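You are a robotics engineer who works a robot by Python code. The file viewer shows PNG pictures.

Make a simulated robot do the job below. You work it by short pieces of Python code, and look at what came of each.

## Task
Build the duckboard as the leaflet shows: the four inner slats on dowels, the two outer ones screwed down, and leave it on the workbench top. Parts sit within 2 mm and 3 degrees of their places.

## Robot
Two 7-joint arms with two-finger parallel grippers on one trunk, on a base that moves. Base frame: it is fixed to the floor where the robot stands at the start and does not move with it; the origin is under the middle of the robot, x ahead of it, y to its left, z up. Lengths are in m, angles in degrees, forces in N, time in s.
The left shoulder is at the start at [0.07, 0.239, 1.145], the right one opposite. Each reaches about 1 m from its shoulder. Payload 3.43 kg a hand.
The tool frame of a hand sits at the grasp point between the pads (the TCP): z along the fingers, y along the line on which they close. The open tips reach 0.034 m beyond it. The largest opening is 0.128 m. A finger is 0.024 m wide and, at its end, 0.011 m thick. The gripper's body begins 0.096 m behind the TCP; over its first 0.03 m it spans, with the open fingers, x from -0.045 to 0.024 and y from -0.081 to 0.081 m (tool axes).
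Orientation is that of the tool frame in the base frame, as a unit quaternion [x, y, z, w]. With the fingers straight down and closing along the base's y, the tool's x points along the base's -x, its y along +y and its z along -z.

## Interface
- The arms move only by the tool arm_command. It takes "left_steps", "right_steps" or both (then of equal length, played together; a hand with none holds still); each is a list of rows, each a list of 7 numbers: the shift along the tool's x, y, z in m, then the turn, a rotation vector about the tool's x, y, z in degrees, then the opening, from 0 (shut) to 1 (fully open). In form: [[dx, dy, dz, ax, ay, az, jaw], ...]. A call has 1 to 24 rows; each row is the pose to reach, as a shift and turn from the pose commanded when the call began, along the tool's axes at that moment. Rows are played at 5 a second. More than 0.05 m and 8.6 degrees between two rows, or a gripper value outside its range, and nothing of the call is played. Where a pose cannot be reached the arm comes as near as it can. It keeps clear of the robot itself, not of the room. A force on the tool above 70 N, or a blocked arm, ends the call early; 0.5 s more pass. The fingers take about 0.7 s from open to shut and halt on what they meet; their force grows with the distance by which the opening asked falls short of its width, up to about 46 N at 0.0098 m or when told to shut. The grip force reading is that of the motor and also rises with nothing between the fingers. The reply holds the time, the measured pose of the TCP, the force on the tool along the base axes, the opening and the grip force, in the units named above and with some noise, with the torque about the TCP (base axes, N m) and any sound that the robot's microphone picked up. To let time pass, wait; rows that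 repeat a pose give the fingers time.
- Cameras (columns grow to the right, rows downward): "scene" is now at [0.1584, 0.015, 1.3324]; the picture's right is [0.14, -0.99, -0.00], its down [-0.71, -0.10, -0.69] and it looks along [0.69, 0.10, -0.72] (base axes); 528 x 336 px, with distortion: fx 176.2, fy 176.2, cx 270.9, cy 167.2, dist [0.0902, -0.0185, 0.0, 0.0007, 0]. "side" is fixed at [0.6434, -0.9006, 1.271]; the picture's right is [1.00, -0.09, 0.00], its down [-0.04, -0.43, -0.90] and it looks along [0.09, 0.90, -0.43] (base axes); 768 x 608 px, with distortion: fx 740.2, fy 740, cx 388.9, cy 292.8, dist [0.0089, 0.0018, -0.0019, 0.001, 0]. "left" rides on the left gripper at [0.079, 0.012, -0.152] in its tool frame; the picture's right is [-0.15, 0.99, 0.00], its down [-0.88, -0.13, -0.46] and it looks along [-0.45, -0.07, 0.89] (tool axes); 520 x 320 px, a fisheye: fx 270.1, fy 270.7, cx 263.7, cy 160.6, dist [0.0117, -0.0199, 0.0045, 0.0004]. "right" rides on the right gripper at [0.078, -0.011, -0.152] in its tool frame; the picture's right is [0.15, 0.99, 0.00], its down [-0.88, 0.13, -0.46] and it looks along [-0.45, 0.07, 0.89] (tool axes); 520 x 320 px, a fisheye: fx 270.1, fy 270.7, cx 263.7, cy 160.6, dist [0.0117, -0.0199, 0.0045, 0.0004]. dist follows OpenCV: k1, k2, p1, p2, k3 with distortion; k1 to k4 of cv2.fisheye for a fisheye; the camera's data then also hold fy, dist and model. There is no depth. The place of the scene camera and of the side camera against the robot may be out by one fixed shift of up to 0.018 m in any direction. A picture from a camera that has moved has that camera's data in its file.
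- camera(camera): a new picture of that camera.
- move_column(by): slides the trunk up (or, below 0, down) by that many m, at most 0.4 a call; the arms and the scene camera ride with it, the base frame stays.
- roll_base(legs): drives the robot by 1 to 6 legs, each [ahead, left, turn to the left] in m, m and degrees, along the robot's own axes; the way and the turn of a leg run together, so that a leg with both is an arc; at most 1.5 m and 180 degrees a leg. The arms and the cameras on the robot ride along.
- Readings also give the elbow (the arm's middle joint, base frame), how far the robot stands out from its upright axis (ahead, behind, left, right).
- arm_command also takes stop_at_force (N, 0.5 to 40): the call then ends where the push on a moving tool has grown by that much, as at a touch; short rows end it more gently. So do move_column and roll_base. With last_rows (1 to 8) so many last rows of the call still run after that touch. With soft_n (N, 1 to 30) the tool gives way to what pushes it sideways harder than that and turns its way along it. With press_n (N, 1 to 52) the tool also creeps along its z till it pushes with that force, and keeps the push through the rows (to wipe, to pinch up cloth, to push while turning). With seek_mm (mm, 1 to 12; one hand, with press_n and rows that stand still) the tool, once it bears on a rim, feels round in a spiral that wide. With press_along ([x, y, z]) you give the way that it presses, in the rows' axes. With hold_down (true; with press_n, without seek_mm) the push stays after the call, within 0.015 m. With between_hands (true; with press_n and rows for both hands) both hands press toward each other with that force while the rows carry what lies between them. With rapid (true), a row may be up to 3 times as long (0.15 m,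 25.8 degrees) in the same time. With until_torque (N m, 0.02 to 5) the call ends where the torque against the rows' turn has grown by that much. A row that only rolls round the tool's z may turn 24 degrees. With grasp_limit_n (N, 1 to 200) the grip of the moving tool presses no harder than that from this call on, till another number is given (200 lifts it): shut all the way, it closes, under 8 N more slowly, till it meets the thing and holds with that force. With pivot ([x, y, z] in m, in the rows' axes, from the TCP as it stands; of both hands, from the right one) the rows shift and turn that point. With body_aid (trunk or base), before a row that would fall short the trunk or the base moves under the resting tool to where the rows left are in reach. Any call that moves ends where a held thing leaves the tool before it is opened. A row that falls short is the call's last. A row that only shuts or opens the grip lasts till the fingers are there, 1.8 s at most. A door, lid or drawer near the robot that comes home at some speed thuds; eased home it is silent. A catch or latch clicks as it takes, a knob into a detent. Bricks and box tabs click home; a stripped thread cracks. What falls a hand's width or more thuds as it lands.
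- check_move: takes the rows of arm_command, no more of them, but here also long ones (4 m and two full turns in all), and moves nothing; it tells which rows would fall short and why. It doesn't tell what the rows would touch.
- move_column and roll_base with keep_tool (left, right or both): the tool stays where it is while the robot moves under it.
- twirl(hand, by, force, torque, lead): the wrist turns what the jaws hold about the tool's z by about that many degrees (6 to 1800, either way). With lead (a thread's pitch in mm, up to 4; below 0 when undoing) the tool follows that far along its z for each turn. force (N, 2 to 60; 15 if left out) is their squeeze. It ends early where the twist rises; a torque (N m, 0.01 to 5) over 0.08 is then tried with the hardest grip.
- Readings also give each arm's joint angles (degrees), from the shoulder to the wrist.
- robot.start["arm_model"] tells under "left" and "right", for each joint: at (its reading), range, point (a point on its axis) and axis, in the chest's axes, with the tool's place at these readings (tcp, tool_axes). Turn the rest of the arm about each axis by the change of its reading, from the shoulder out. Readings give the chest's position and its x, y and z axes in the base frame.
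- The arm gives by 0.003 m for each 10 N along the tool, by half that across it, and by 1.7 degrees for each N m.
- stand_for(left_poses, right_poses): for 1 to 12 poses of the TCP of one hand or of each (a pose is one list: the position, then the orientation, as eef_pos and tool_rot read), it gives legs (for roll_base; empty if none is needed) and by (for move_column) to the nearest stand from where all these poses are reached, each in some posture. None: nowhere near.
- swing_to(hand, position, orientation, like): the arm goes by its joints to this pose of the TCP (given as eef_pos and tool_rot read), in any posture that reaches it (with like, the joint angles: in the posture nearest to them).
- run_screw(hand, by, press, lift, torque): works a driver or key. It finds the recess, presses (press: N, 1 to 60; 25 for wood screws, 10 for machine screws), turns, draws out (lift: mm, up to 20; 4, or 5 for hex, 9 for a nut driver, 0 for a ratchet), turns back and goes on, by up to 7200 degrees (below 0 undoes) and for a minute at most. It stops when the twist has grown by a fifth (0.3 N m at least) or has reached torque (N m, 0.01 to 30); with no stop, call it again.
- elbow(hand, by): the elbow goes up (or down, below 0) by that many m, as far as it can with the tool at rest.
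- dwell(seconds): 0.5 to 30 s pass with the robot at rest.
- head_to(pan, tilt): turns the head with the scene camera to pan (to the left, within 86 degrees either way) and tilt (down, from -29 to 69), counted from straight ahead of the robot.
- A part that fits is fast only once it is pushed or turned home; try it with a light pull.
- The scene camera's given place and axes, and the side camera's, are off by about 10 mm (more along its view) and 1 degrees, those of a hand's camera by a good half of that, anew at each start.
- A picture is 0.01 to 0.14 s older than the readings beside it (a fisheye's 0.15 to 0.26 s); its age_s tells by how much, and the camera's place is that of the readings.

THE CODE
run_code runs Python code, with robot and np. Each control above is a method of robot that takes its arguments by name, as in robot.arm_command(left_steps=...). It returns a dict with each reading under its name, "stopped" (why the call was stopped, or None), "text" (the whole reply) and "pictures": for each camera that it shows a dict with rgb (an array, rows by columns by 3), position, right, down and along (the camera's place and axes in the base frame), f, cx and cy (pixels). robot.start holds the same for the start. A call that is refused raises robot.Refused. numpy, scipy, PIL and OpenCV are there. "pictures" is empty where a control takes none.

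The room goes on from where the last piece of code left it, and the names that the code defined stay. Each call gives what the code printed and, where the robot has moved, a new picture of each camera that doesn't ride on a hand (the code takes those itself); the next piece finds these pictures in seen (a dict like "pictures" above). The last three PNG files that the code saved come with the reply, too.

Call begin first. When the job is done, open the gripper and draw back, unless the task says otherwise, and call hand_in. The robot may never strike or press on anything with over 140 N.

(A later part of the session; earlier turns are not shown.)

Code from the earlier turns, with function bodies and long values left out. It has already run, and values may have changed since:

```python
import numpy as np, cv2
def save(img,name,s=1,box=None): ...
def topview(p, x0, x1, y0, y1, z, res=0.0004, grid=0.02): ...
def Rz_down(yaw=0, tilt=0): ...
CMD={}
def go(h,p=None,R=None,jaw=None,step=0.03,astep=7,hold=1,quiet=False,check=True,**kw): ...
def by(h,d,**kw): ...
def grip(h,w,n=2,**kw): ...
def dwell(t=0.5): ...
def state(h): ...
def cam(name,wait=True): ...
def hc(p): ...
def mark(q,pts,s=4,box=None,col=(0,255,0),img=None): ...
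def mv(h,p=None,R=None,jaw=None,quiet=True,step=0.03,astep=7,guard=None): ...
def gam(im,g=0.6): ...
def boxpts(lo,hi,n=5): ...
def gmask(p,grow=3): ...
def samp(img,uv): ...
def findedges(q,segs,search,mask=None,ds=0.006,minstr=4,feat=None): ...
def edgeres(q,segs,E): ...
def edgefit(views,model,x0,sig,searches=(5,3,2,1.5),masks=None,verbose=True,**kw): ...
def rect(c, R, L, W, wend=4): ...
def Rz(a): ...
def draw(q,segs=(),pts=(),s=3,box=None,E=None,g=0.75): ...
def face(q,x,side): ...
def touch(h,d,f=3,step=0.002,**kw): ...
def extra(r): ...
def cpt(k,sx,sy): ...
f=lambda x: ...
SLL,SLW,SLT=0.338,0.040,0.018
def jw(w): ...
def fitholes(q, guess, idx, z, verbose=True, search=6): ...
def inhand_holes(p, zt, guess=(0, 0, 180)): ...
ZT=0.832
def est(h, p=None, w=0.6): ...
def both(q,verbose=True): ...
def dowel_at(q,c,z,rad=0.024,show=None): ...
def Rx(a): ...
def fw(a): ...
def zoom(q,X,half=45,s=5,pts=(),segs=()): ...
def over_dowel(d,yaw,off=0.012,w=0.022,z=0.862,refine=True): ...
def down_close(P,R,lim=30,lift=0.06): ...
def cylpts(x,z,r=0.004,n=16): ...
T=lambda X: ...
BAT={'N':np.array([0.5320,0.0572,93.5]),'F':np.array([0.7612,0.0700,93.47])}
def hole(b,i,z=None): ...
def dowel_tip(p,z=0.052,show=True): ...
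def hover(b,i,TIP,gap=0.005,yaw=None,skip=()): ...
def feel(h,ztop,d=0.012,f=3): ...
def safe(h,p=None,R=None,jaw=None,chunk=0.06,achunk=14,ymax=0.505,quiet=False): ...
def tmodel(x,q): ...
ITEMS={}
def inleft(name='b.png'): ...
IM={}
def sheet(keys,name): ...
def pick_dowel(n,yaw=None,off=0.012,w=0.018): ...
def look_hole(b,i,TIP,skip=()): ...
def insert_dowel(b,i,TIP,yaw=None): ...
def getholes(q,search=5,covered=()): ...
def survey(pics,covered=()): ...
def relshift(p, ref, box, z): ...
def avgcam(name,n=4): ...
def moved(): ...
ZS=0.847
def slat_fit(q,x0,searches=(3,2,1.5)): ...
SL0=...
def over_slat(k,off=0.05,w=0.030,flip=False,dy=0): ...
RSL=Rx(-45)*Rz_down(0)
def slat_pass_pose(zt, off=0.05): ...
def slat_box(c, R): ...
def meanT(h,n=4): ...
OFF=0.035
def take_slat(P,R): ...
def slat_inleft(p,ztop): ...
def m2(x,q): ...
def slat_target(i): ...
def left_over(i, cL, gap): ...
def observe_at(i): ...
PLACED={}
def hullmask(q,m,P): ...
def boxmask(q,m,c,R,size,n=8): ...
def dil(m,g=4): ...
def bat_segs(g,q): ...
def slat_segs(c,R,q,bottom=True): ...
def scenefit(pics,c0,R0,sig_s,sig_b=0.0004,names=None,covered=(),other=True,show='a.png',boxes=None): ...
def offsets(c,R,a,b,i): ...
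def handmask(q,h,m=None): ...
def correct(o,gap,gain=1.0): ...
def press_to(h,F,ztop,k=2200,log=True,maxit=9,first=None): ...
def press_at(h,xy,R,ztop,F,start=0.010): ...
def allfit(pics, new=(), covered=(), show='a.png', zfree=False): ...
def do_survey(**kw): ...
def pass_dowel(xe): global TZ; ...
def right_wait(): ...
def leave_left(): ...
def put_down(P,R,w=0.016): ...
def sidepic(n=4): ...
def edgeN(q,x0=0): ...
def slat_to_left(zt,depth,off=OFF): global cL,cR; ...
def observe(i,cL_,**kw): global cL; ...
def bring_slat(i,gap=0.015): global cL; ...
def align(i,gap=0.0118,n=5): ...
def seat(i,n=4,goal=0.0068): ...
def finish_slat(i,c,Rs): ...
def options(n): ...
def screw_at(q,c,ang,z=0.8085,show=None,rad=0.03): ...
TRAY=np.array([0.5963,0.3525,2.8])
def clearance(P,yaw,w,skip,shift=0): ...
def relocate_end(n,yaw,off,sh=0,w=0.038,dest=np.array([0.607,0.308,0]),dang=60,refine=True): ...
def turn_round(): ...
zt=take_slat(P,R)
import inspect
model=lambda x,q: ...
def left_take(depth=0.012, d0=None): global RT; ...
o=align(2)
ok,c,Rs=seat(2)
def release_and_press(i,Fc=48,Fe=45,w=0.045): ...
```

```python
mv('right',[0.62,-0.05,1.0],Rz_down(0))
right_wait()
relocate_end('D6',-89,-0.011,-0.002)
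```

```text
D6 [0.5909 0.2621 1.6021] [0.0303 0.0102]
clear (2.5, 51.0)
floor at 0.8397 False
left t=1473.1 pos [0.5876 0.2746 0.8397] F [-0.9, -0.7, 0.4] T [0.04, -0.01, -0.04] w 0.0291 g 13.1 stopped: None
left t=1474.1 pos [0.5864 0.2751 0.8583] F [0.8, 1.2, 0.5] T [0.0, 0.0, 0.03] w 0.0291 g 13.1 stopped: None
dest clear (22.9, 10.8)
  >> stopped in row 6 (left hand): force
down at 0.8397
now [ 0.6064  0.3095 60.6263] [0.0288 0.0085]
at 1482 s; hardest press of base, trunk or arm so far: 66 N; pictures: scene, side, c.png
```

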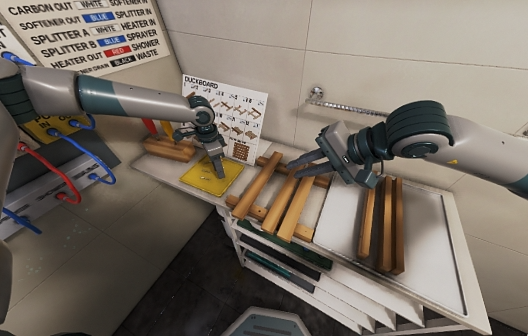

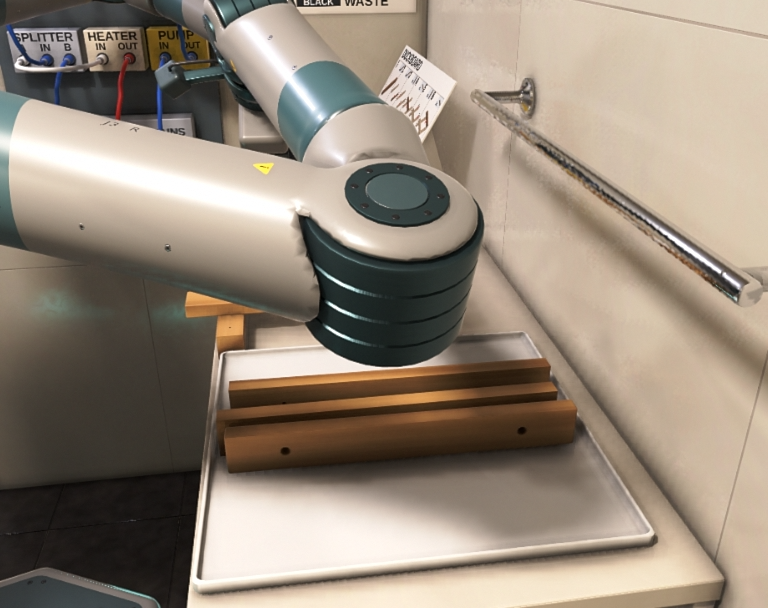

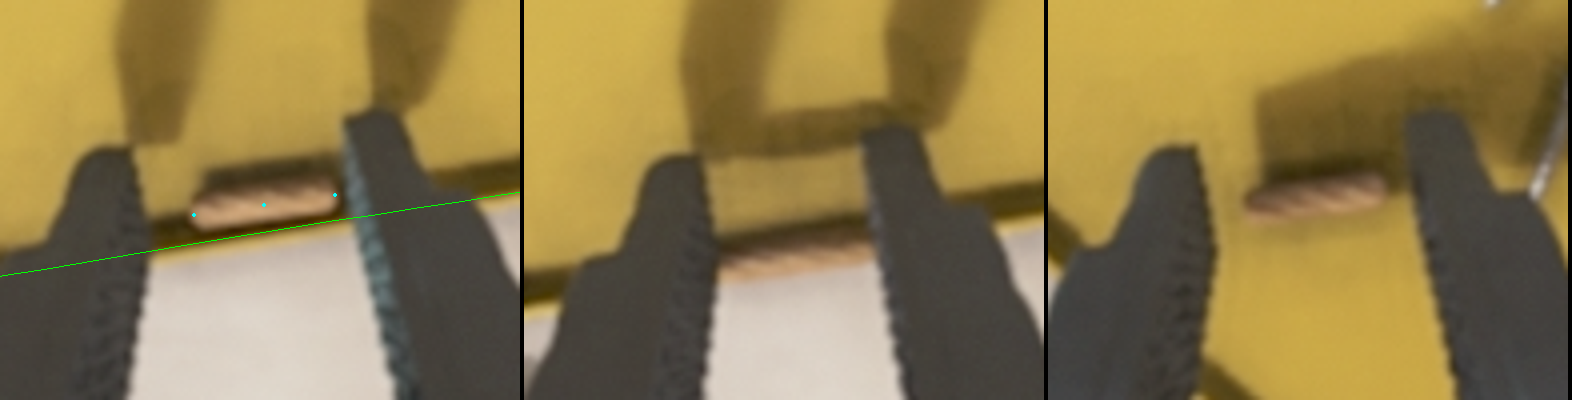

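```python
state('right')
xe=pick_dowel('D6',off=0.013,w=0.016); TIP=pass_dowel(xe); state('right')
```

```text
right elbow [0.687, -0.492, 1.0907] q [74.7, 44.0, -65.0, 137.0, -104.7, 65.9, -66.5] chest [0.14, -0.1546, 1.1633] base [0.1345, -0.1576, 21.5]
dowel [ 0.6073  0.3097 59.7931] [0.0305 0.0091] hand [0.615  0.3218 0.8618]
clear (41.2, 10.8)
  >> stopped in row 6 (left hand): force
floor at 0.84 True
left t=1494.6 pos [0.613  0.3202 0.8391] F [-0.2, -0.2, -1.3] T [0.0, 0.03, -0.01] w 0.0065 g 38.8 stopped: None
left t=1496.1 pos [0.6132 0.3194 0.899 ] F [0.5, -0.1, -0.1] T [-0.03, 0.02, 0.01] w 0.0065 g 38.8 stopped: None
free end at x=0.0281 width 0.0065
right t=1509.4 pos [0.6003 0.0543 0.9568] F [-0.7, -0.4, -0.7] T [0.06, -0.01, -0.01] w 0.0063 g 46.1 stopped: None
tip [-0.0013  0.0005  0.0518]
right elbow [0.6946, -0.4354, 1.0434] q [69.1, 35.6, -69.8, 131.0, -115.8, 65.0, -65.9] chest [0.1398, -0.1536, 1.1595] base [0.1345, -0.1576, 21.5]
at 1513 s; hardest press of base, trunk or arm so far: 66 N; pictures: scene, side, a.png, b.png
```

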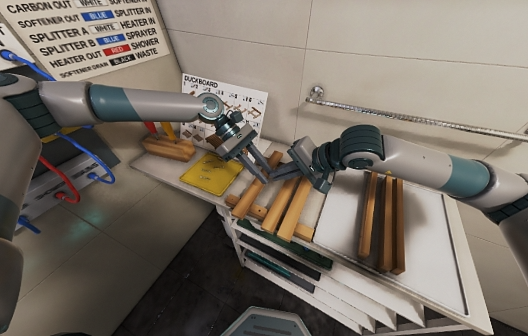

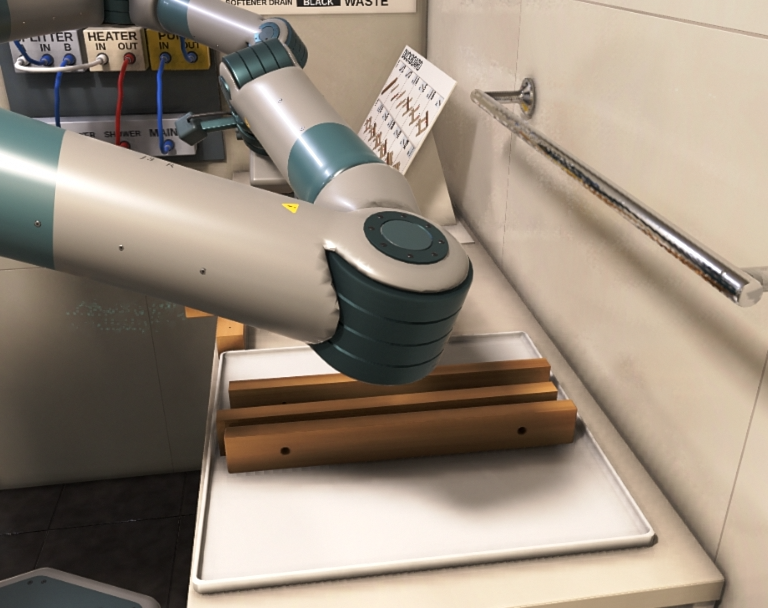

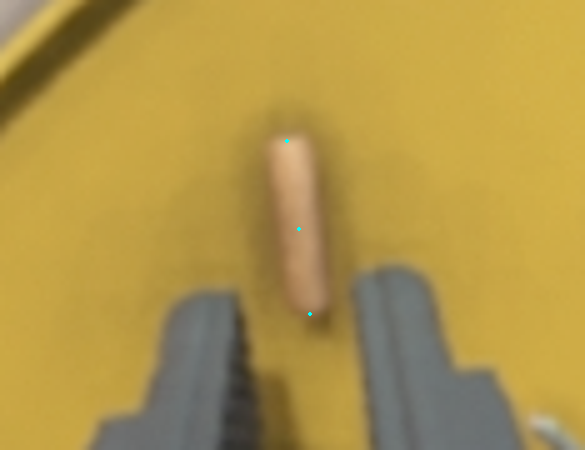

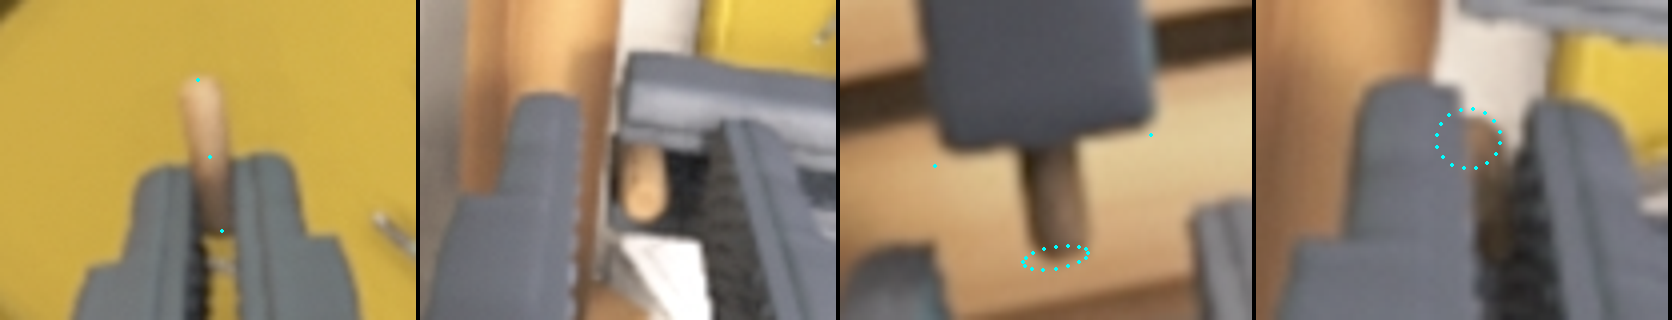

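```python
TIP=dowel_tip(cam('right'),z=0.0508); print(TIP)
B0={k:BAT[k].copy() for k in 'NF'}
leave_left(); insert_dowel('N',3,TIP); print(BAT['N'],B0['N'])
```

```text
[-0.001   0.0005  0.0508]
elbow raised [0.3117, 0.4633, 1.2423]
holes [0, 5] pose [ 0.528   0.0531 93.5291] scale 1.0005 res mm 0.0
hole-tip mm [-1.7728 -0.9572 -5.6743]
holes [0, 5] pose [ 0.5281  0.0537 93.4907] scale 0.9980 res mm 0.0
hole-tip mm [-0.2747  0.2596 -2.2891]
  >> stopped in row 5 (right hand): force
depth at 5 N 4.8
  depth 4.8 [2.42, 0.11, 7.37]
  depth 7.0 [2.6, -0.73, 13.55]
  depth 8.9 [0.53, -1.48, 19.48]
  >> stopped in row 6 (right hand): force
felt 20.2 mm True
   stands 20.0 [ 1.67 -0.87 20.72]
   stands 14.1 [ 0.72 -4.73 32.84]
   stands 9.2 [ 0.85 -2.9  41.99]
   stands 8.7 [-0.03 -2.11 50.06]
   stands 8.7 [-0.03 -2.12 53.09]
  >> stopped in row 6 (right hand): force
felt 10.1 mm True
holes [0, 5] pose [ 0.5278  0.0537 93.5307] scale 1.0045 res mm 0.0
[ 0.5283  0.054  93.5444] [ 0.5288  0.0544 93.5581]
at 1552 s; hardest press of base, trunk or arm so far: 66 N; pictures: scene, side, c.png
```

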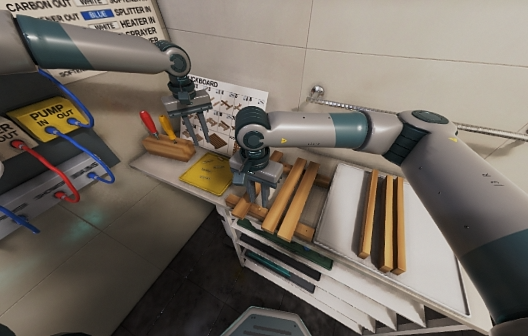

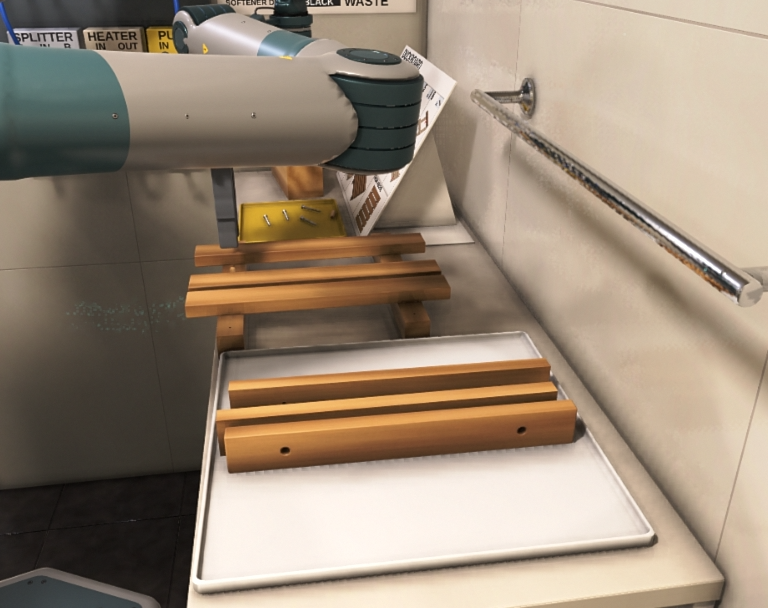

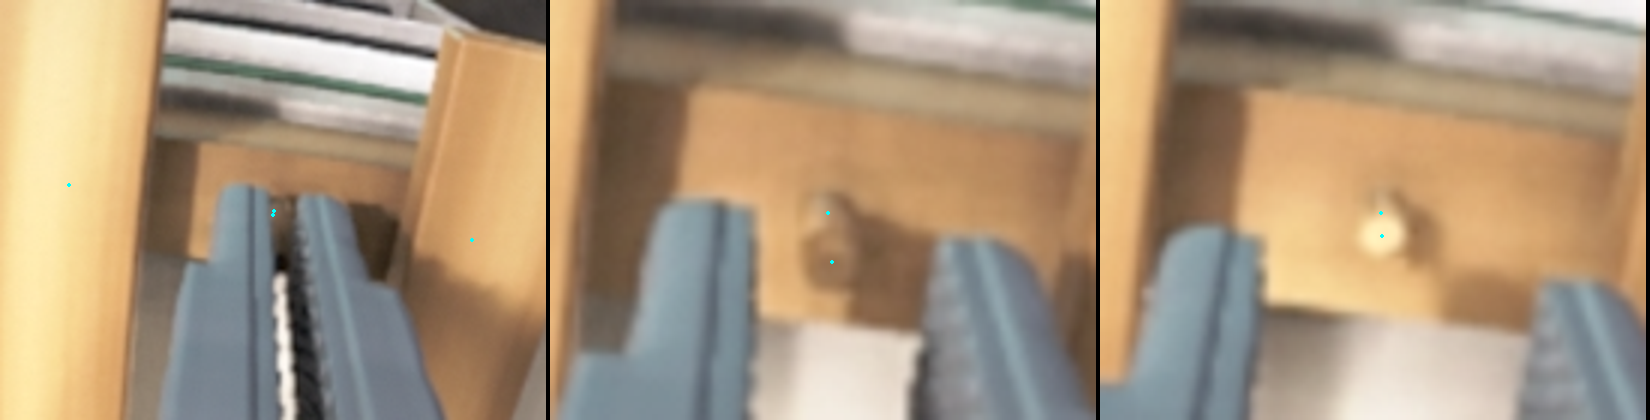

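```python
BAT['N']=B0['N'].copy()
right_wait()
d=ITEMS['D8'][0]; yaw=2
P=np.r_[d[:2],0.86]+fw(yaw)*-0.010+fw(yaw+90)*0.002
mv('left',[P[0],P[1],0.90],Rz_down(yaw),jaw=jw(0.038)); mv('left',P,guard=False)
q=est('left',w=1.0); sh=[]; d,sz=dowel_at(q,d[:2],0.810,show=sh); print(d,sz,clearance(np.r_[d[:2],0.86]+fw(yaw)*-0.010+fw(yaw+90)*0.002,yaw,0.038,'D8'))
IM['a']=zoom(q,np.r_[d[:2],0.81],half=60,s=5,pts=[np.r_[d[:2],0.81]+fw(d[2])*t for t in(-0.015,0,0.015)],segs=rect(np.array([TRAY[0],TRAY[1],0.814]),Rz(TRAY[2]),0.1706,0.189)); IM['b']=sh[0]; sheet(['a','b'],'c.png'); state('left')
```

```text
[ 0.6754  0.3788 82.8977] [0.0272 0.0087] (2.6, 0.3)
left elbow [0.3474, 0.4487, 1.2086] q [100.1, 38.6, -117.7, 82.5, 100.9, -69.7, 20.4] chest [0.1398, -0.1542, 1.1599] base [0.1345, -0.1576, 21.5]
at 1563 s; hardest press of base, trunk or arm so far: 66 N; pictures: scene, side, c.png
```

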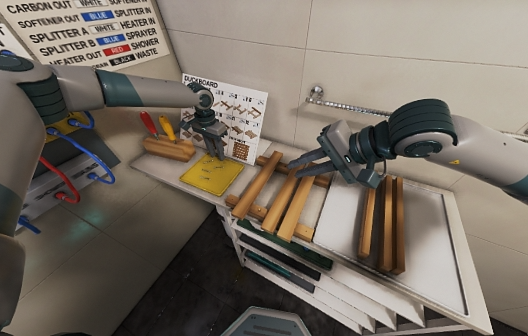

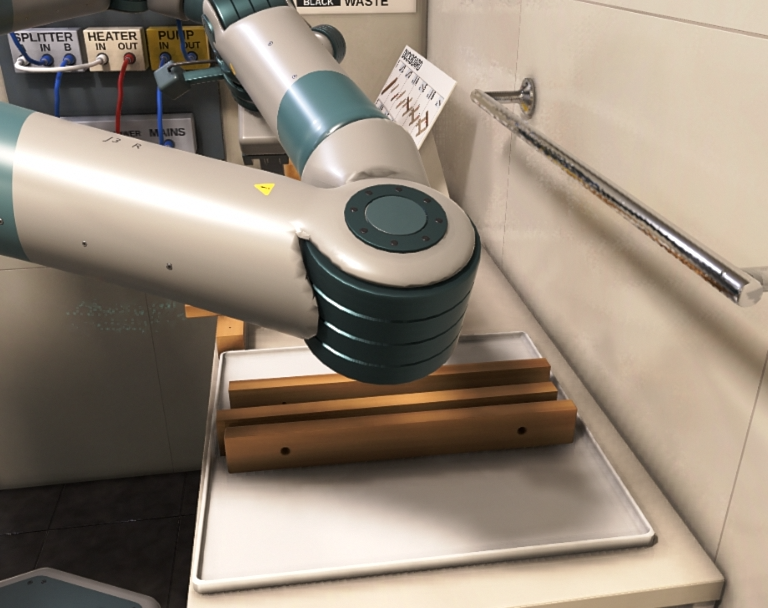

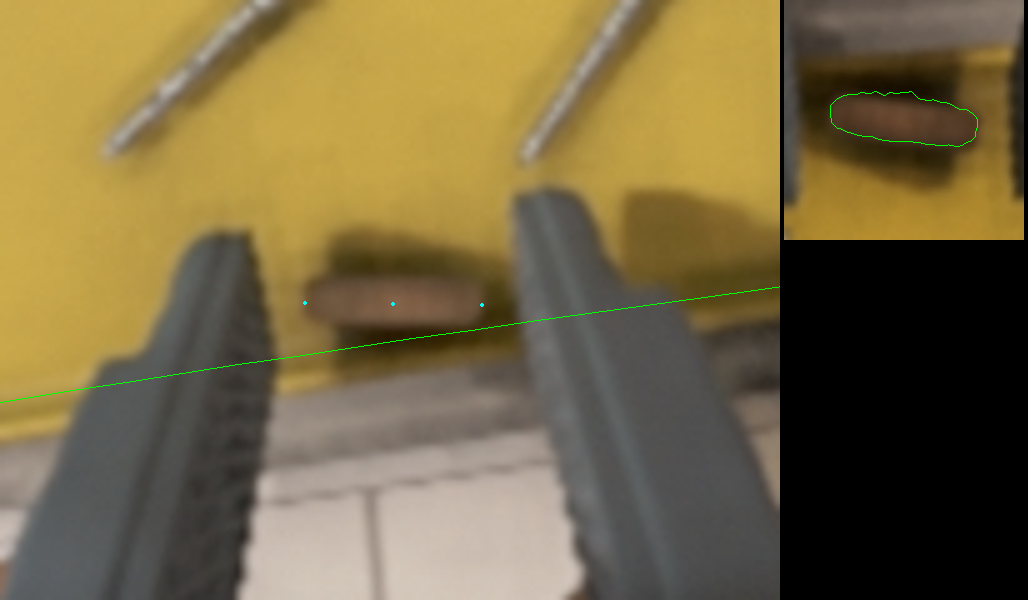

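```python
ITEMS['D8']=(d,0.015,0.004)
relocate_end('D8',0,-0.008,0.0)
```

```text
D8 [ 0.6756  0.3793 82.2462] [0.0271 0.0094]
clear (-0.8, 3.6)
  >> stopped in row 6 (left hand): force
floor at 0.8397 True
left t=1571.4 pos [0.668  0.3777 0.8398] F [-0.2, -0.1, -0.5] T [0.0, -0.06, -0.02] w 0.0 g 11.1 stopped: None
left t=1572.3 pos [0.667  0.3784 0.8576] F [0.4, -0.2, 0.3] T [-0.02, 0.0, 0.01] w 0.0 g 11.3 stopped: None
Traceback (most recent call last):
  File "code113", line 2, in <module>
    relocate_end('D8',0,-0.008,0.0)
    ~~~~~~~~~~~~^^^^^^^^^^^^^^^^^^^
  File "code93", line 12, in relocate_end
    assert 0.026<r['left_width']<0.033
           ^^^^^^^^^^^^^^^^^^^^^^^^^^^
AssertionError
at 1573 s; hardest press of base, trunk or arm so far: 66 N; pictures: scene, side, c.png
```

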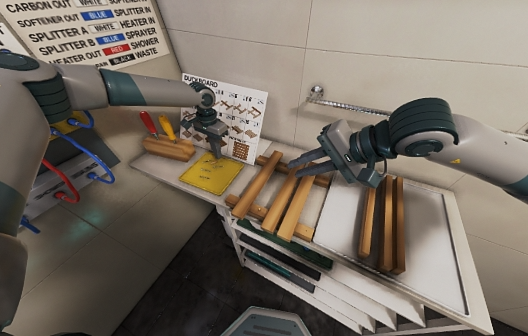

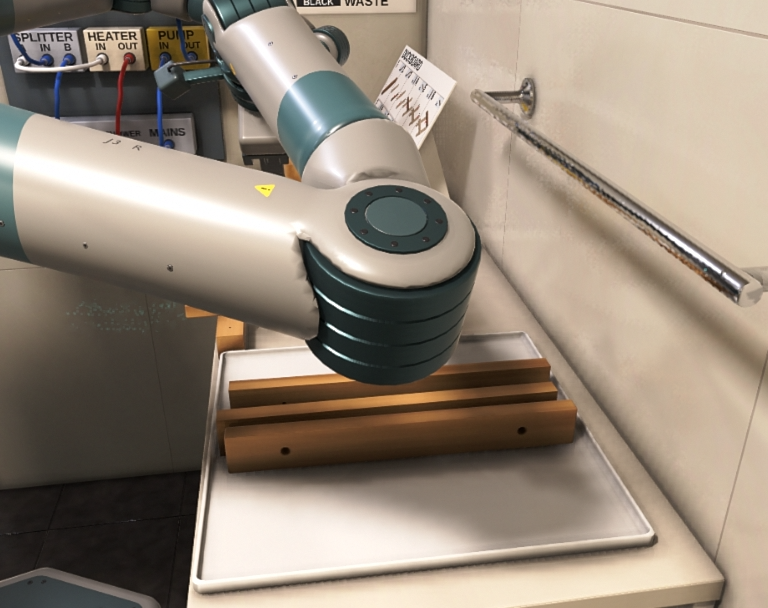

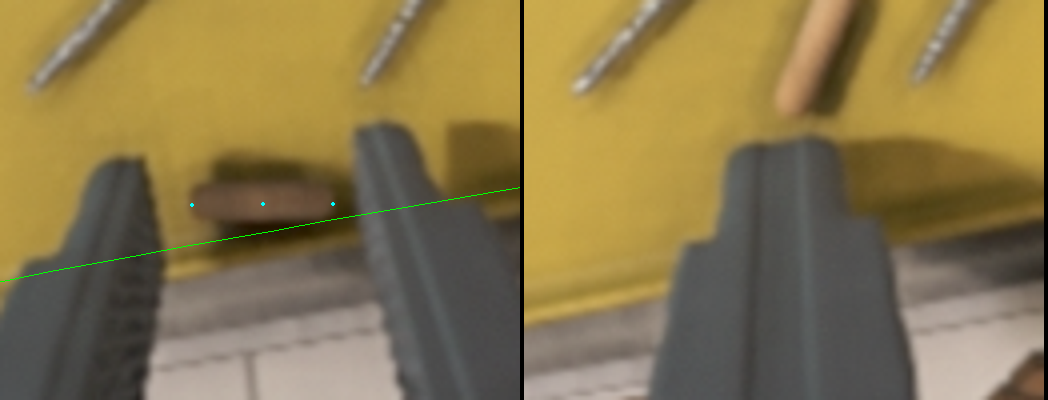

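```python
mv('left',[0.64,0.38,0.90],Rz_down(0),jaw=jw(0.06))
q=est('left',w=1.0)
im=topview(q,0.50,0.70,0.25,0.46,0.809,0.0003,0.01); save(im,'a.png')
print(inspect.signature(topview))
```

```text
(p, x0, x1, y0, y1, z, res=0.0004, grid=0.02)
at 1575 s; hardest press of base, trunk or arm so far: 66 N; pictures: scene, side, a.png
```

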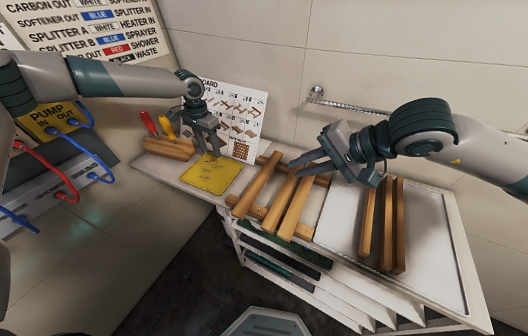

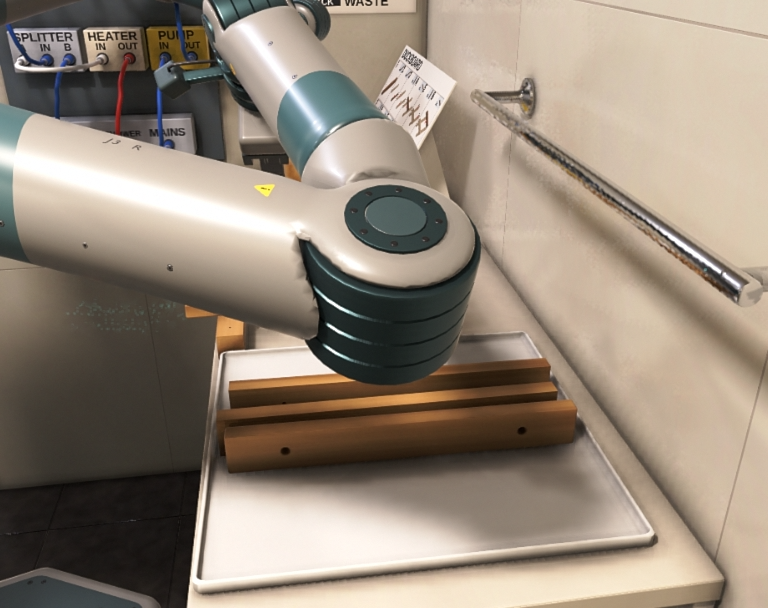

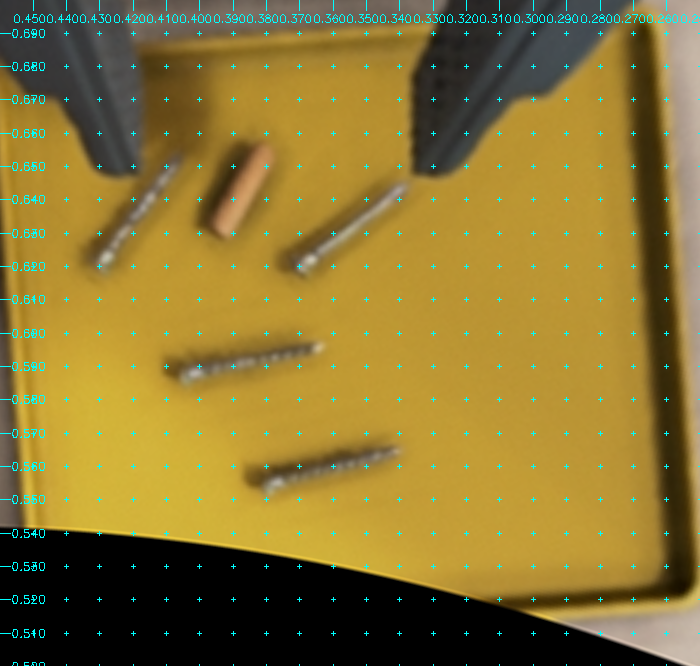

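```python
sh=[]
d,sz=dowel_at(q,np.array([0.643,0.387]),0.810,show=sh); print(d,sz)
ITEMS['D8']=(d,0.015,0.004)
for n in ['S1','S2','S3','S4']:
    c=ITEMS[n][0]; h,t,a=screw_at(q,c[:2]+[0.001,0.002],c[2]); print(n,h,t,a,np.linalg.norm(h-t))
print(clearance(np.r_[d[:2],0]+fw(d[2])*0.013,d[2],0.015,'D8'))
assert -40<d[2]<-15
xe=pick_dowel('D8',off=0.013,w=0.015); TIP=pass_dowel(xe)
```

```text
[  0.6428   0.3878 -30.3157] [0.0294 0.0091]
S1 [0.5539 0.3815] [0.5651 0.3394] -75.11241907121496 0.043531313390772215
S2 [0.6189 0.3713] [0.645  0.3372] -52.57260862272558 0.04288614334284492
S3 [0.6194 0.431 ] [0.6534 0.4061] -36.25533567316836 0.04206203678227777
S4 [0.5872 0.4063] [0.5962 0.3626] -78.41153300759258 0.04460448126582994
(5.6, 0.6)
dowel [  0.6422   0.3888 -30.598 ] [0.0285 0.0073] hand [0.6529 0.3828 0.8611]
clear (6.0, -0.4)
floor at 0.8396 False
left t=1583.5 pos [0.6552 0.3812 0.8396] F [-1.1, -0.3, 2.5] T [0.05, 0.03, -0.02] w 0.0062 g 40.3 stopped: None
left t=1585.1 pos [0.6527 0.382  0.8997] F [-1.1, 0.0, -0.2] T [-0.01, 0.03, 0.04] w 0.0066 g 24.5 stopped: None
free end at x=0.0291 width 0.0066
right t=1605.0 pos [0.6005 0.0527 0.9604] F [-0.7, 0.0, 0.6] T [0.11, 0.02, -0.01] w 0.0061 g 46.2 stopped: None
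tip [-0.0004  0.0005  0.0518]
at 1608 s; hardest press of base, trunk or arm so far: 66 N; pictures: scene, side, a.png, b.png
```

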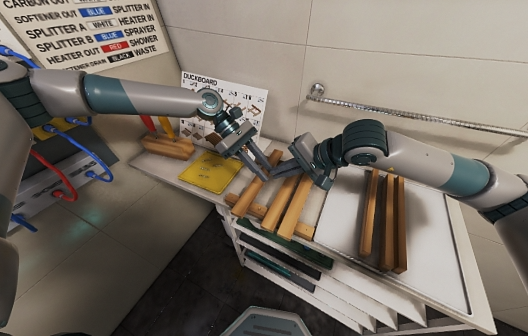

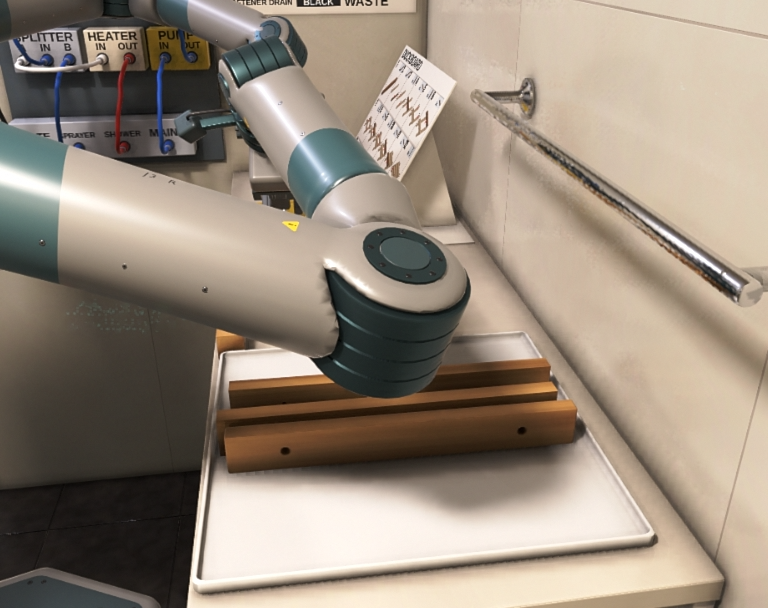

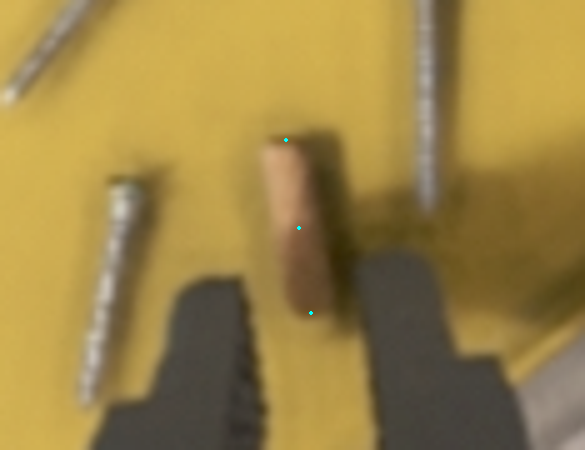

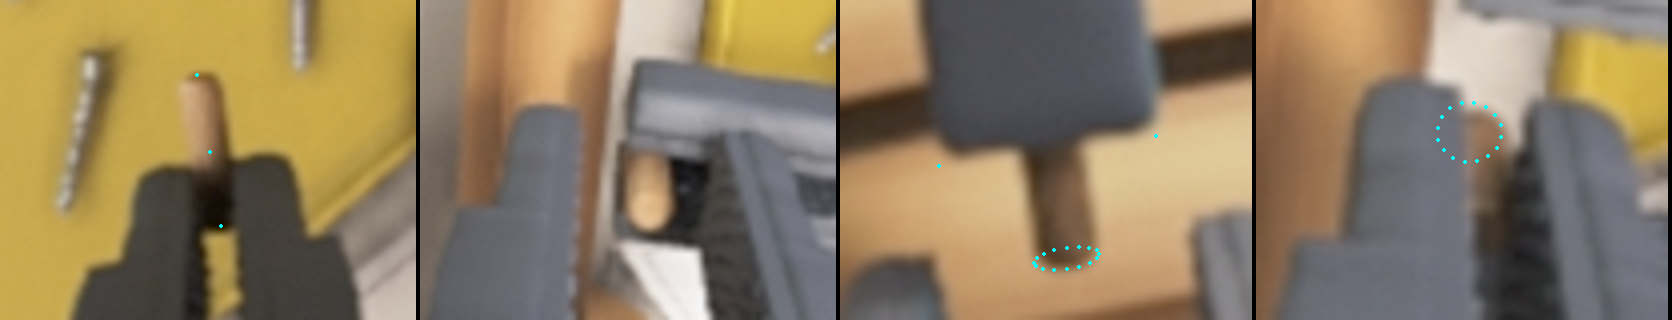

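```python
TIP=dowel_tip(cam('right'),z=0.0515); print(TIP)
leave_left(); insert_dowel('F',3,TIP); print(BAT['F'],B0['F']); BAT['F']=B0['F'].copy()
```

```text
[-0.0004  0.0005  0.0515]
elbow raised [0.3109, 0.4579, 1.2606]
holes [0, 5] pose [ 0.758   0.0694 93.6461] scale 0.9990 res mm 0.0
hole-tip mm [-1.9657  1.0536 -5.5352]
holes [0, 5] pose [ 0.7577  0.0688 93.6145] scale 0.9997 res mm 0.0
hole-tip mm [ 0.5843  0.537  -3.5956]
  >> stopped in row 6 (right hand): force
depth at 5 N 4.1
  depth 4.3 [-1.49, 0.28, 7.88]
  depth 6.8 [-2.16, -0.17, 12.94]
  depth 10.1 [-2.66, -1.34, 19.08]
  >> stopped in row 6 (right hand): force
felt 20.1 mm True
   stands 19.4 [-0.72 -4.46 19.22]
   stands 16.2 [-0.46 -2.48 29.73]
   stands 11.3 [-1.58 -1.57 38.86]
   stands 9.6 [-2.08 -2.84 48.08]
   stands 9.6 [-2.54 -3.82 52.09]
  >> stopped in row 5 (right hand): force
felt 10.3 mm True
holes [0, 5] pose [ 0.7576  0.0688 93.63  ] scale 0.9983 res mm 0.0
[ 0.7579  0.0686 93.6108] [ 0.7582  0.0685 93.5917]
at 1648 s; hardest press of base, trunk or arm so far: 66 N; pictures: scene, side, c.png
```

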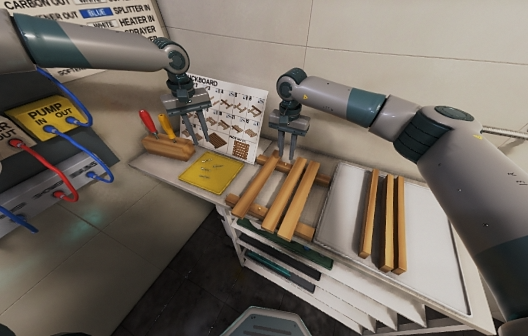

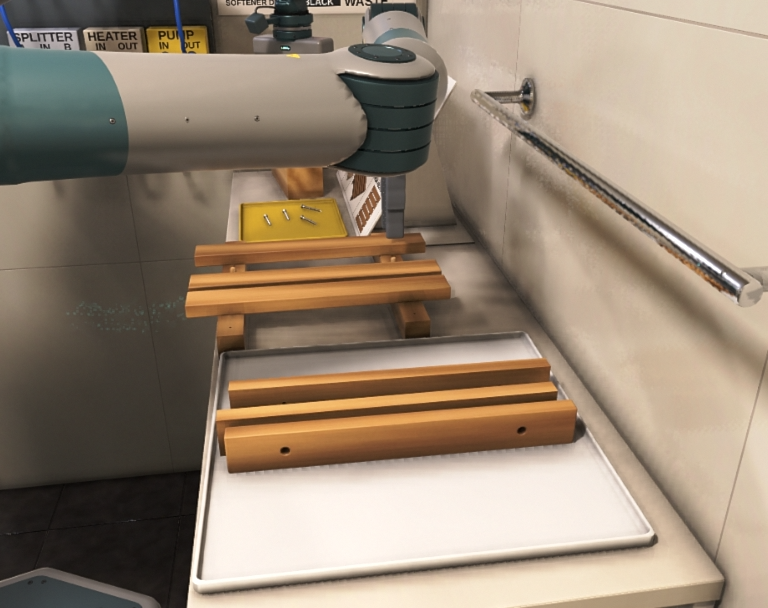

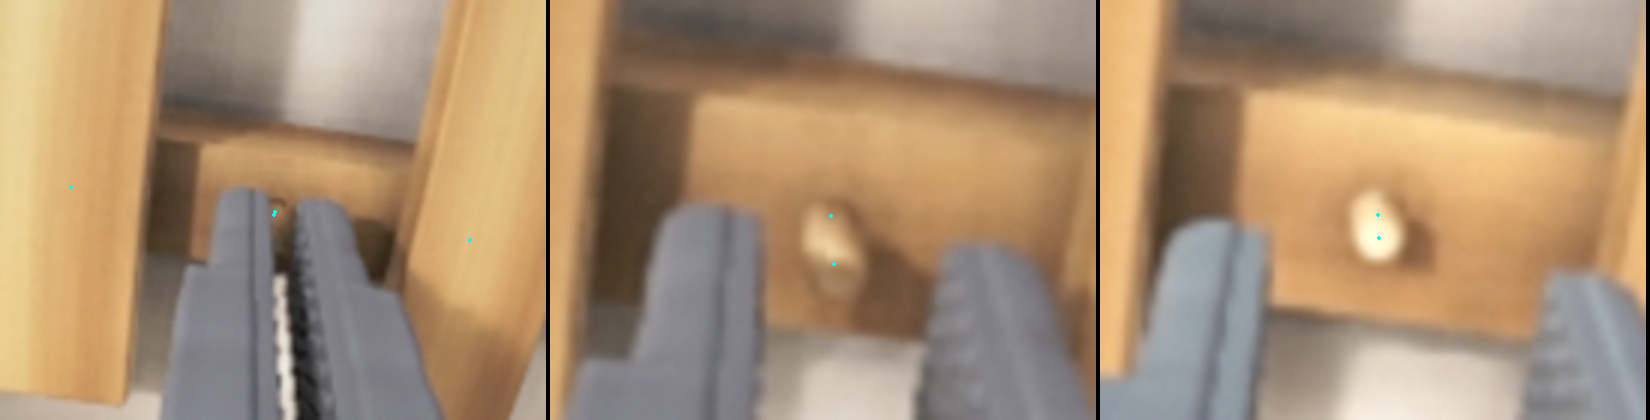

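```python
do_survey()
mv('right',[0.70,-0.2,0.97],Rz_down(2))
print(SL0)
P,R=over_slat(3 if 3 in SL0 else 'S3',off=OFF,w=0.025,dy=-0.0022)
print(P)
```

```text
holes [1, 3, 3] N [ 0.5289  0.0545 93.6259] F [ 0.7582  0.0688 93.5556] span 229.76 shear -0.02 dyaw -0.07 med 0.38
 slat 1 batten hole minus slat hole, mm: near [ 0.19 -0.18  0.  ] far [0.03 0.08 0.  ] roll 0.00
 slat 2 batten hole minus slat hole, mm: near [0.12 0.09 0.  ] far [0.04 0.18 0.  ] roll 0.00
 slat 4 batten hole minus slat hole, mm: near [-0.07  0.33  0.  ] far [-0.01  0.24  0.  ] roll 0.00
{1: [0.7223, -0.2296, 2.28], 2: [0.7148, -0.2794, 2.98], 3: [0.7255, -0.3099, 2.29], 4: [np.float64(0.7310629004498681), np.float64(-0.34766604474501994), np.float64(1.7016757146138684)], 5: [0.7228, -0.3998, 3.22], 6: [0.7465, -0.4355, 1.5]}
edgefit n 58 med px 0.55
slat [ 0.7255 -0.3104  2.217 ] [0.002  0.0001 0.0764]
hand [ 0.76   -0.3127  0.8926]
[ 0.7606 -0.3113  0.859 ]
at 1664 s; hardest press of base, trunk or arm so far: 66 N; pictures: scene, side, a.png
```

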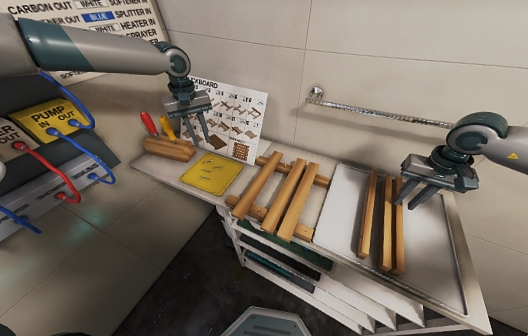

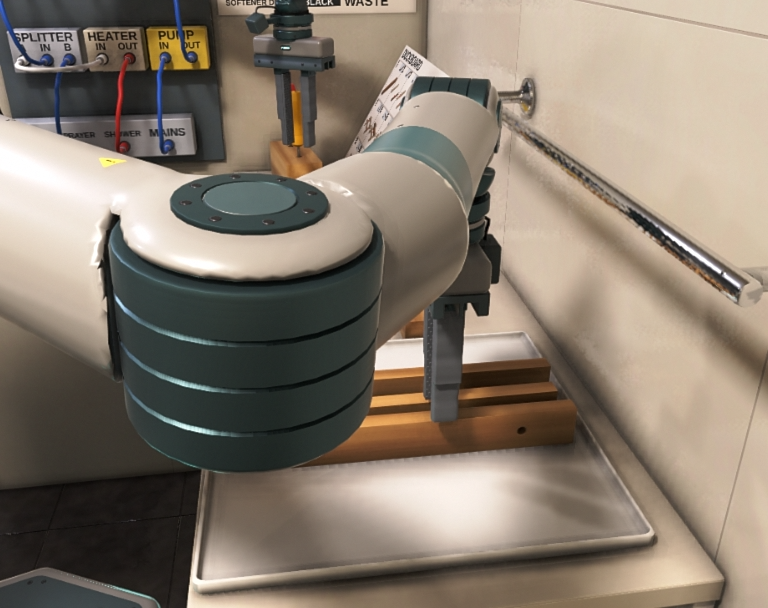

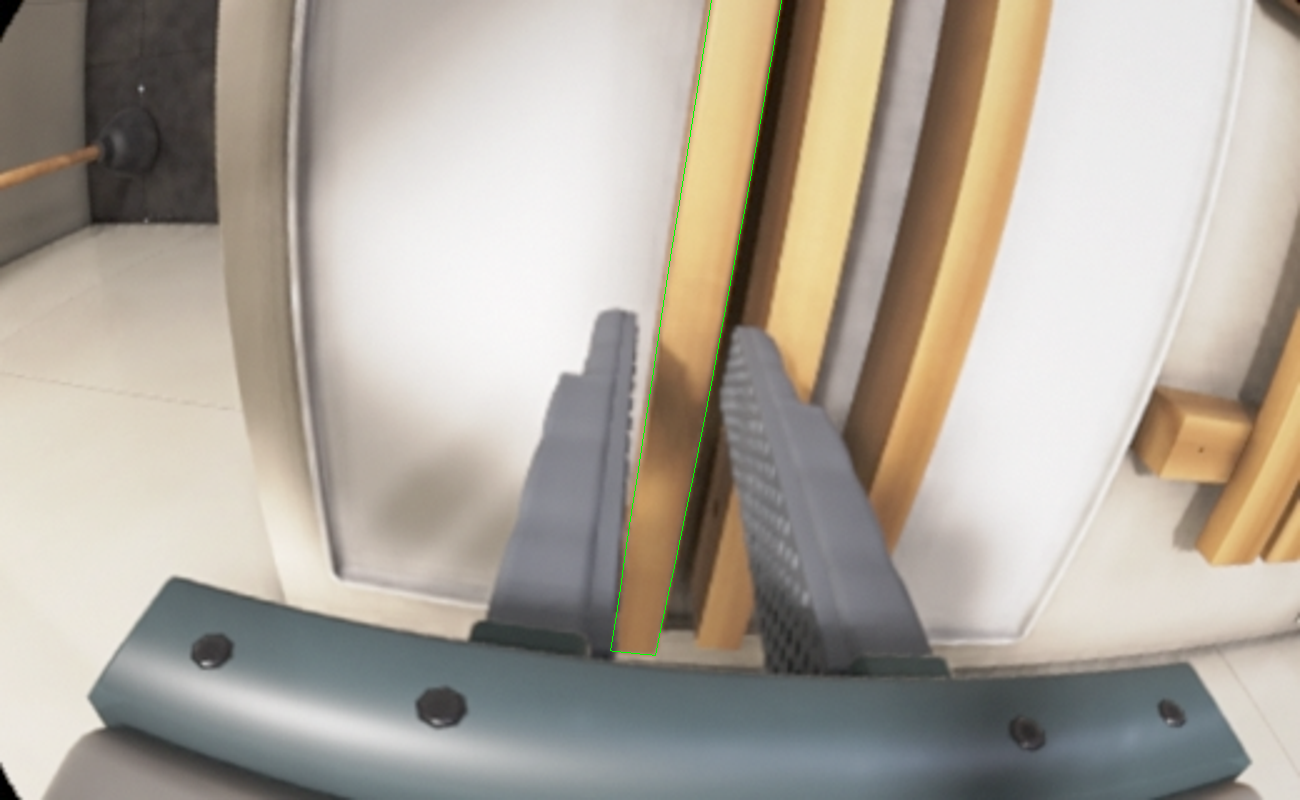

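```python
go('right',[P[0],P[1],ZS+0.034+0.0025],R,step=0.004,check=False,quiet=True)
def gapview():
    p=avgcam('right',3); q=hc(p); out=[]
    for k in (3,2):
        x,segs=slat_fit(q,np.array(SL0[k])); c=np.r_[x[:2],ZS]; d=fw(x[2]); c=c+d*((q['P']-c)@d); out.append((q['R'].inv().apply(c-q['P']),segs))
    print('in tool',[o[0].round(4) for o in out],'width',p['width'])
    save(draw(q,out[0][1]+out[1][1],s=7,box=(220,90,350,190)),'a.png'); return out
o=gapview()
```

```text
edgefit n 51 med px 0.57
slat [ 0.7255 -0.3103  2.5013] [0.002  0.0001 0.0836]
edgefit n 41 med px 0.09
slat [ 0.7148 -0.279   2.9915] [0.002  0.0001 0.0576]
in tool [array([0.0001, 0.0012, 0.037 ]), array([0.0005, 0.0333, 0.0369])] width 0.0257
at 1665 s; hardest press of base, trunk or arm so far: 66 N; pictures: scene, side, a.png
```

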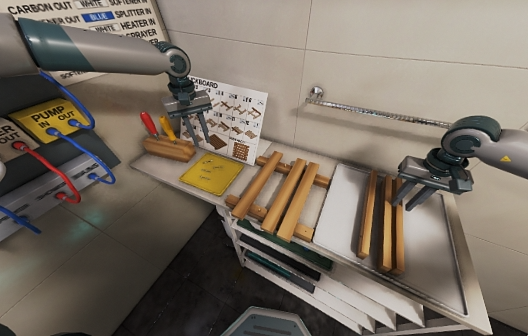

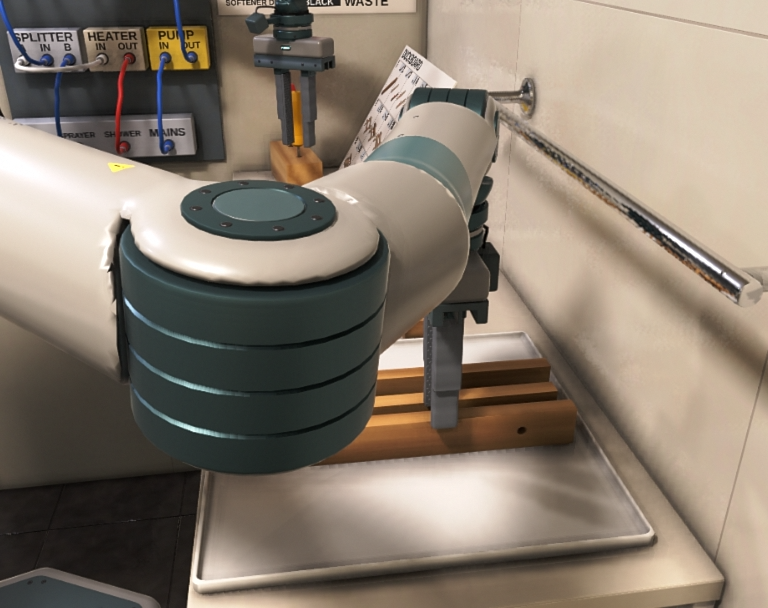

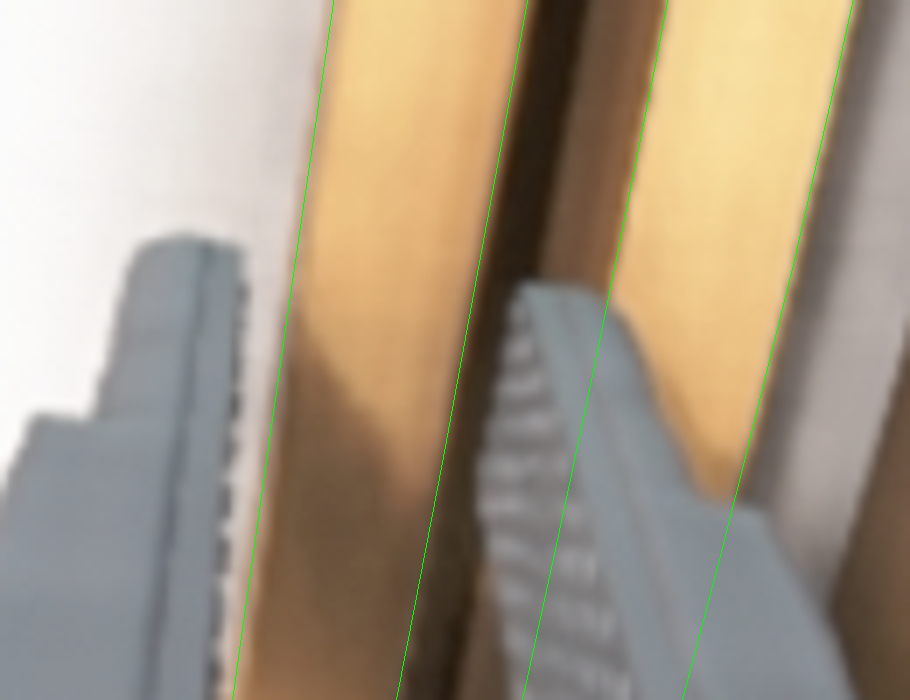

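```python
go('right',CMD['right'][0]+[0,-0.0016,0],check=False,quiet=True)
o=gapview()
assert 0.0018<o[0][0][1]<0.0038
P=CMD['right'][0].copy(); P[2]=ZS+0.005
r=go('right',P,step=0.002,stop_at_force=2,check=False)
if r['stopped']: raise RuntimeError('met something')
q=hc(cam('right')); zt=q['P'][2]-ZS; print(zt)
save(draw(q,o[0][1]+o[1][1],s=2.5),'b.png')
```

```text
edgefit n 50 med px 0.55
slat [ 0.7255 -0.3102  2.7133] [0.002  0.0001 0.0684]
edgefit n 40 med px 0.04
slat [ 0.7148 -0.2783  3.0089] [0.002  0.0001 0.0586]
in tool [array([0.0001, 0.002 , 0.0363]), array([0.0005, 0.0346, 0.0362])] width 0.0257
  >> stopped in row 17 (right hand): force
right t=1670.4 pos [ 0.7616 -0.3115  0.8524] F [0.9, -0.1, -0.2] T [0.0, -0.01, 0.03] w 0.0257 g 0.0 stopped: stopped in row 17 (right hand): the force on the tool changed by as much as was asked; the commanded pose now lies on the row's line, as far along as the tool got
Traceback (most recent call last):
  File "code119", line 6, in <module>
    if r['stopped']: raise RuntimeError('met something')
                     ^^^^^^^^^^^^^^^^^^^^^^^^^^^^^^^^^^^
RuntimeError: met something
at 1670 s; hardest press of base, trunk or arm so far: 66 N; pictures: scene, side, a.png
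```

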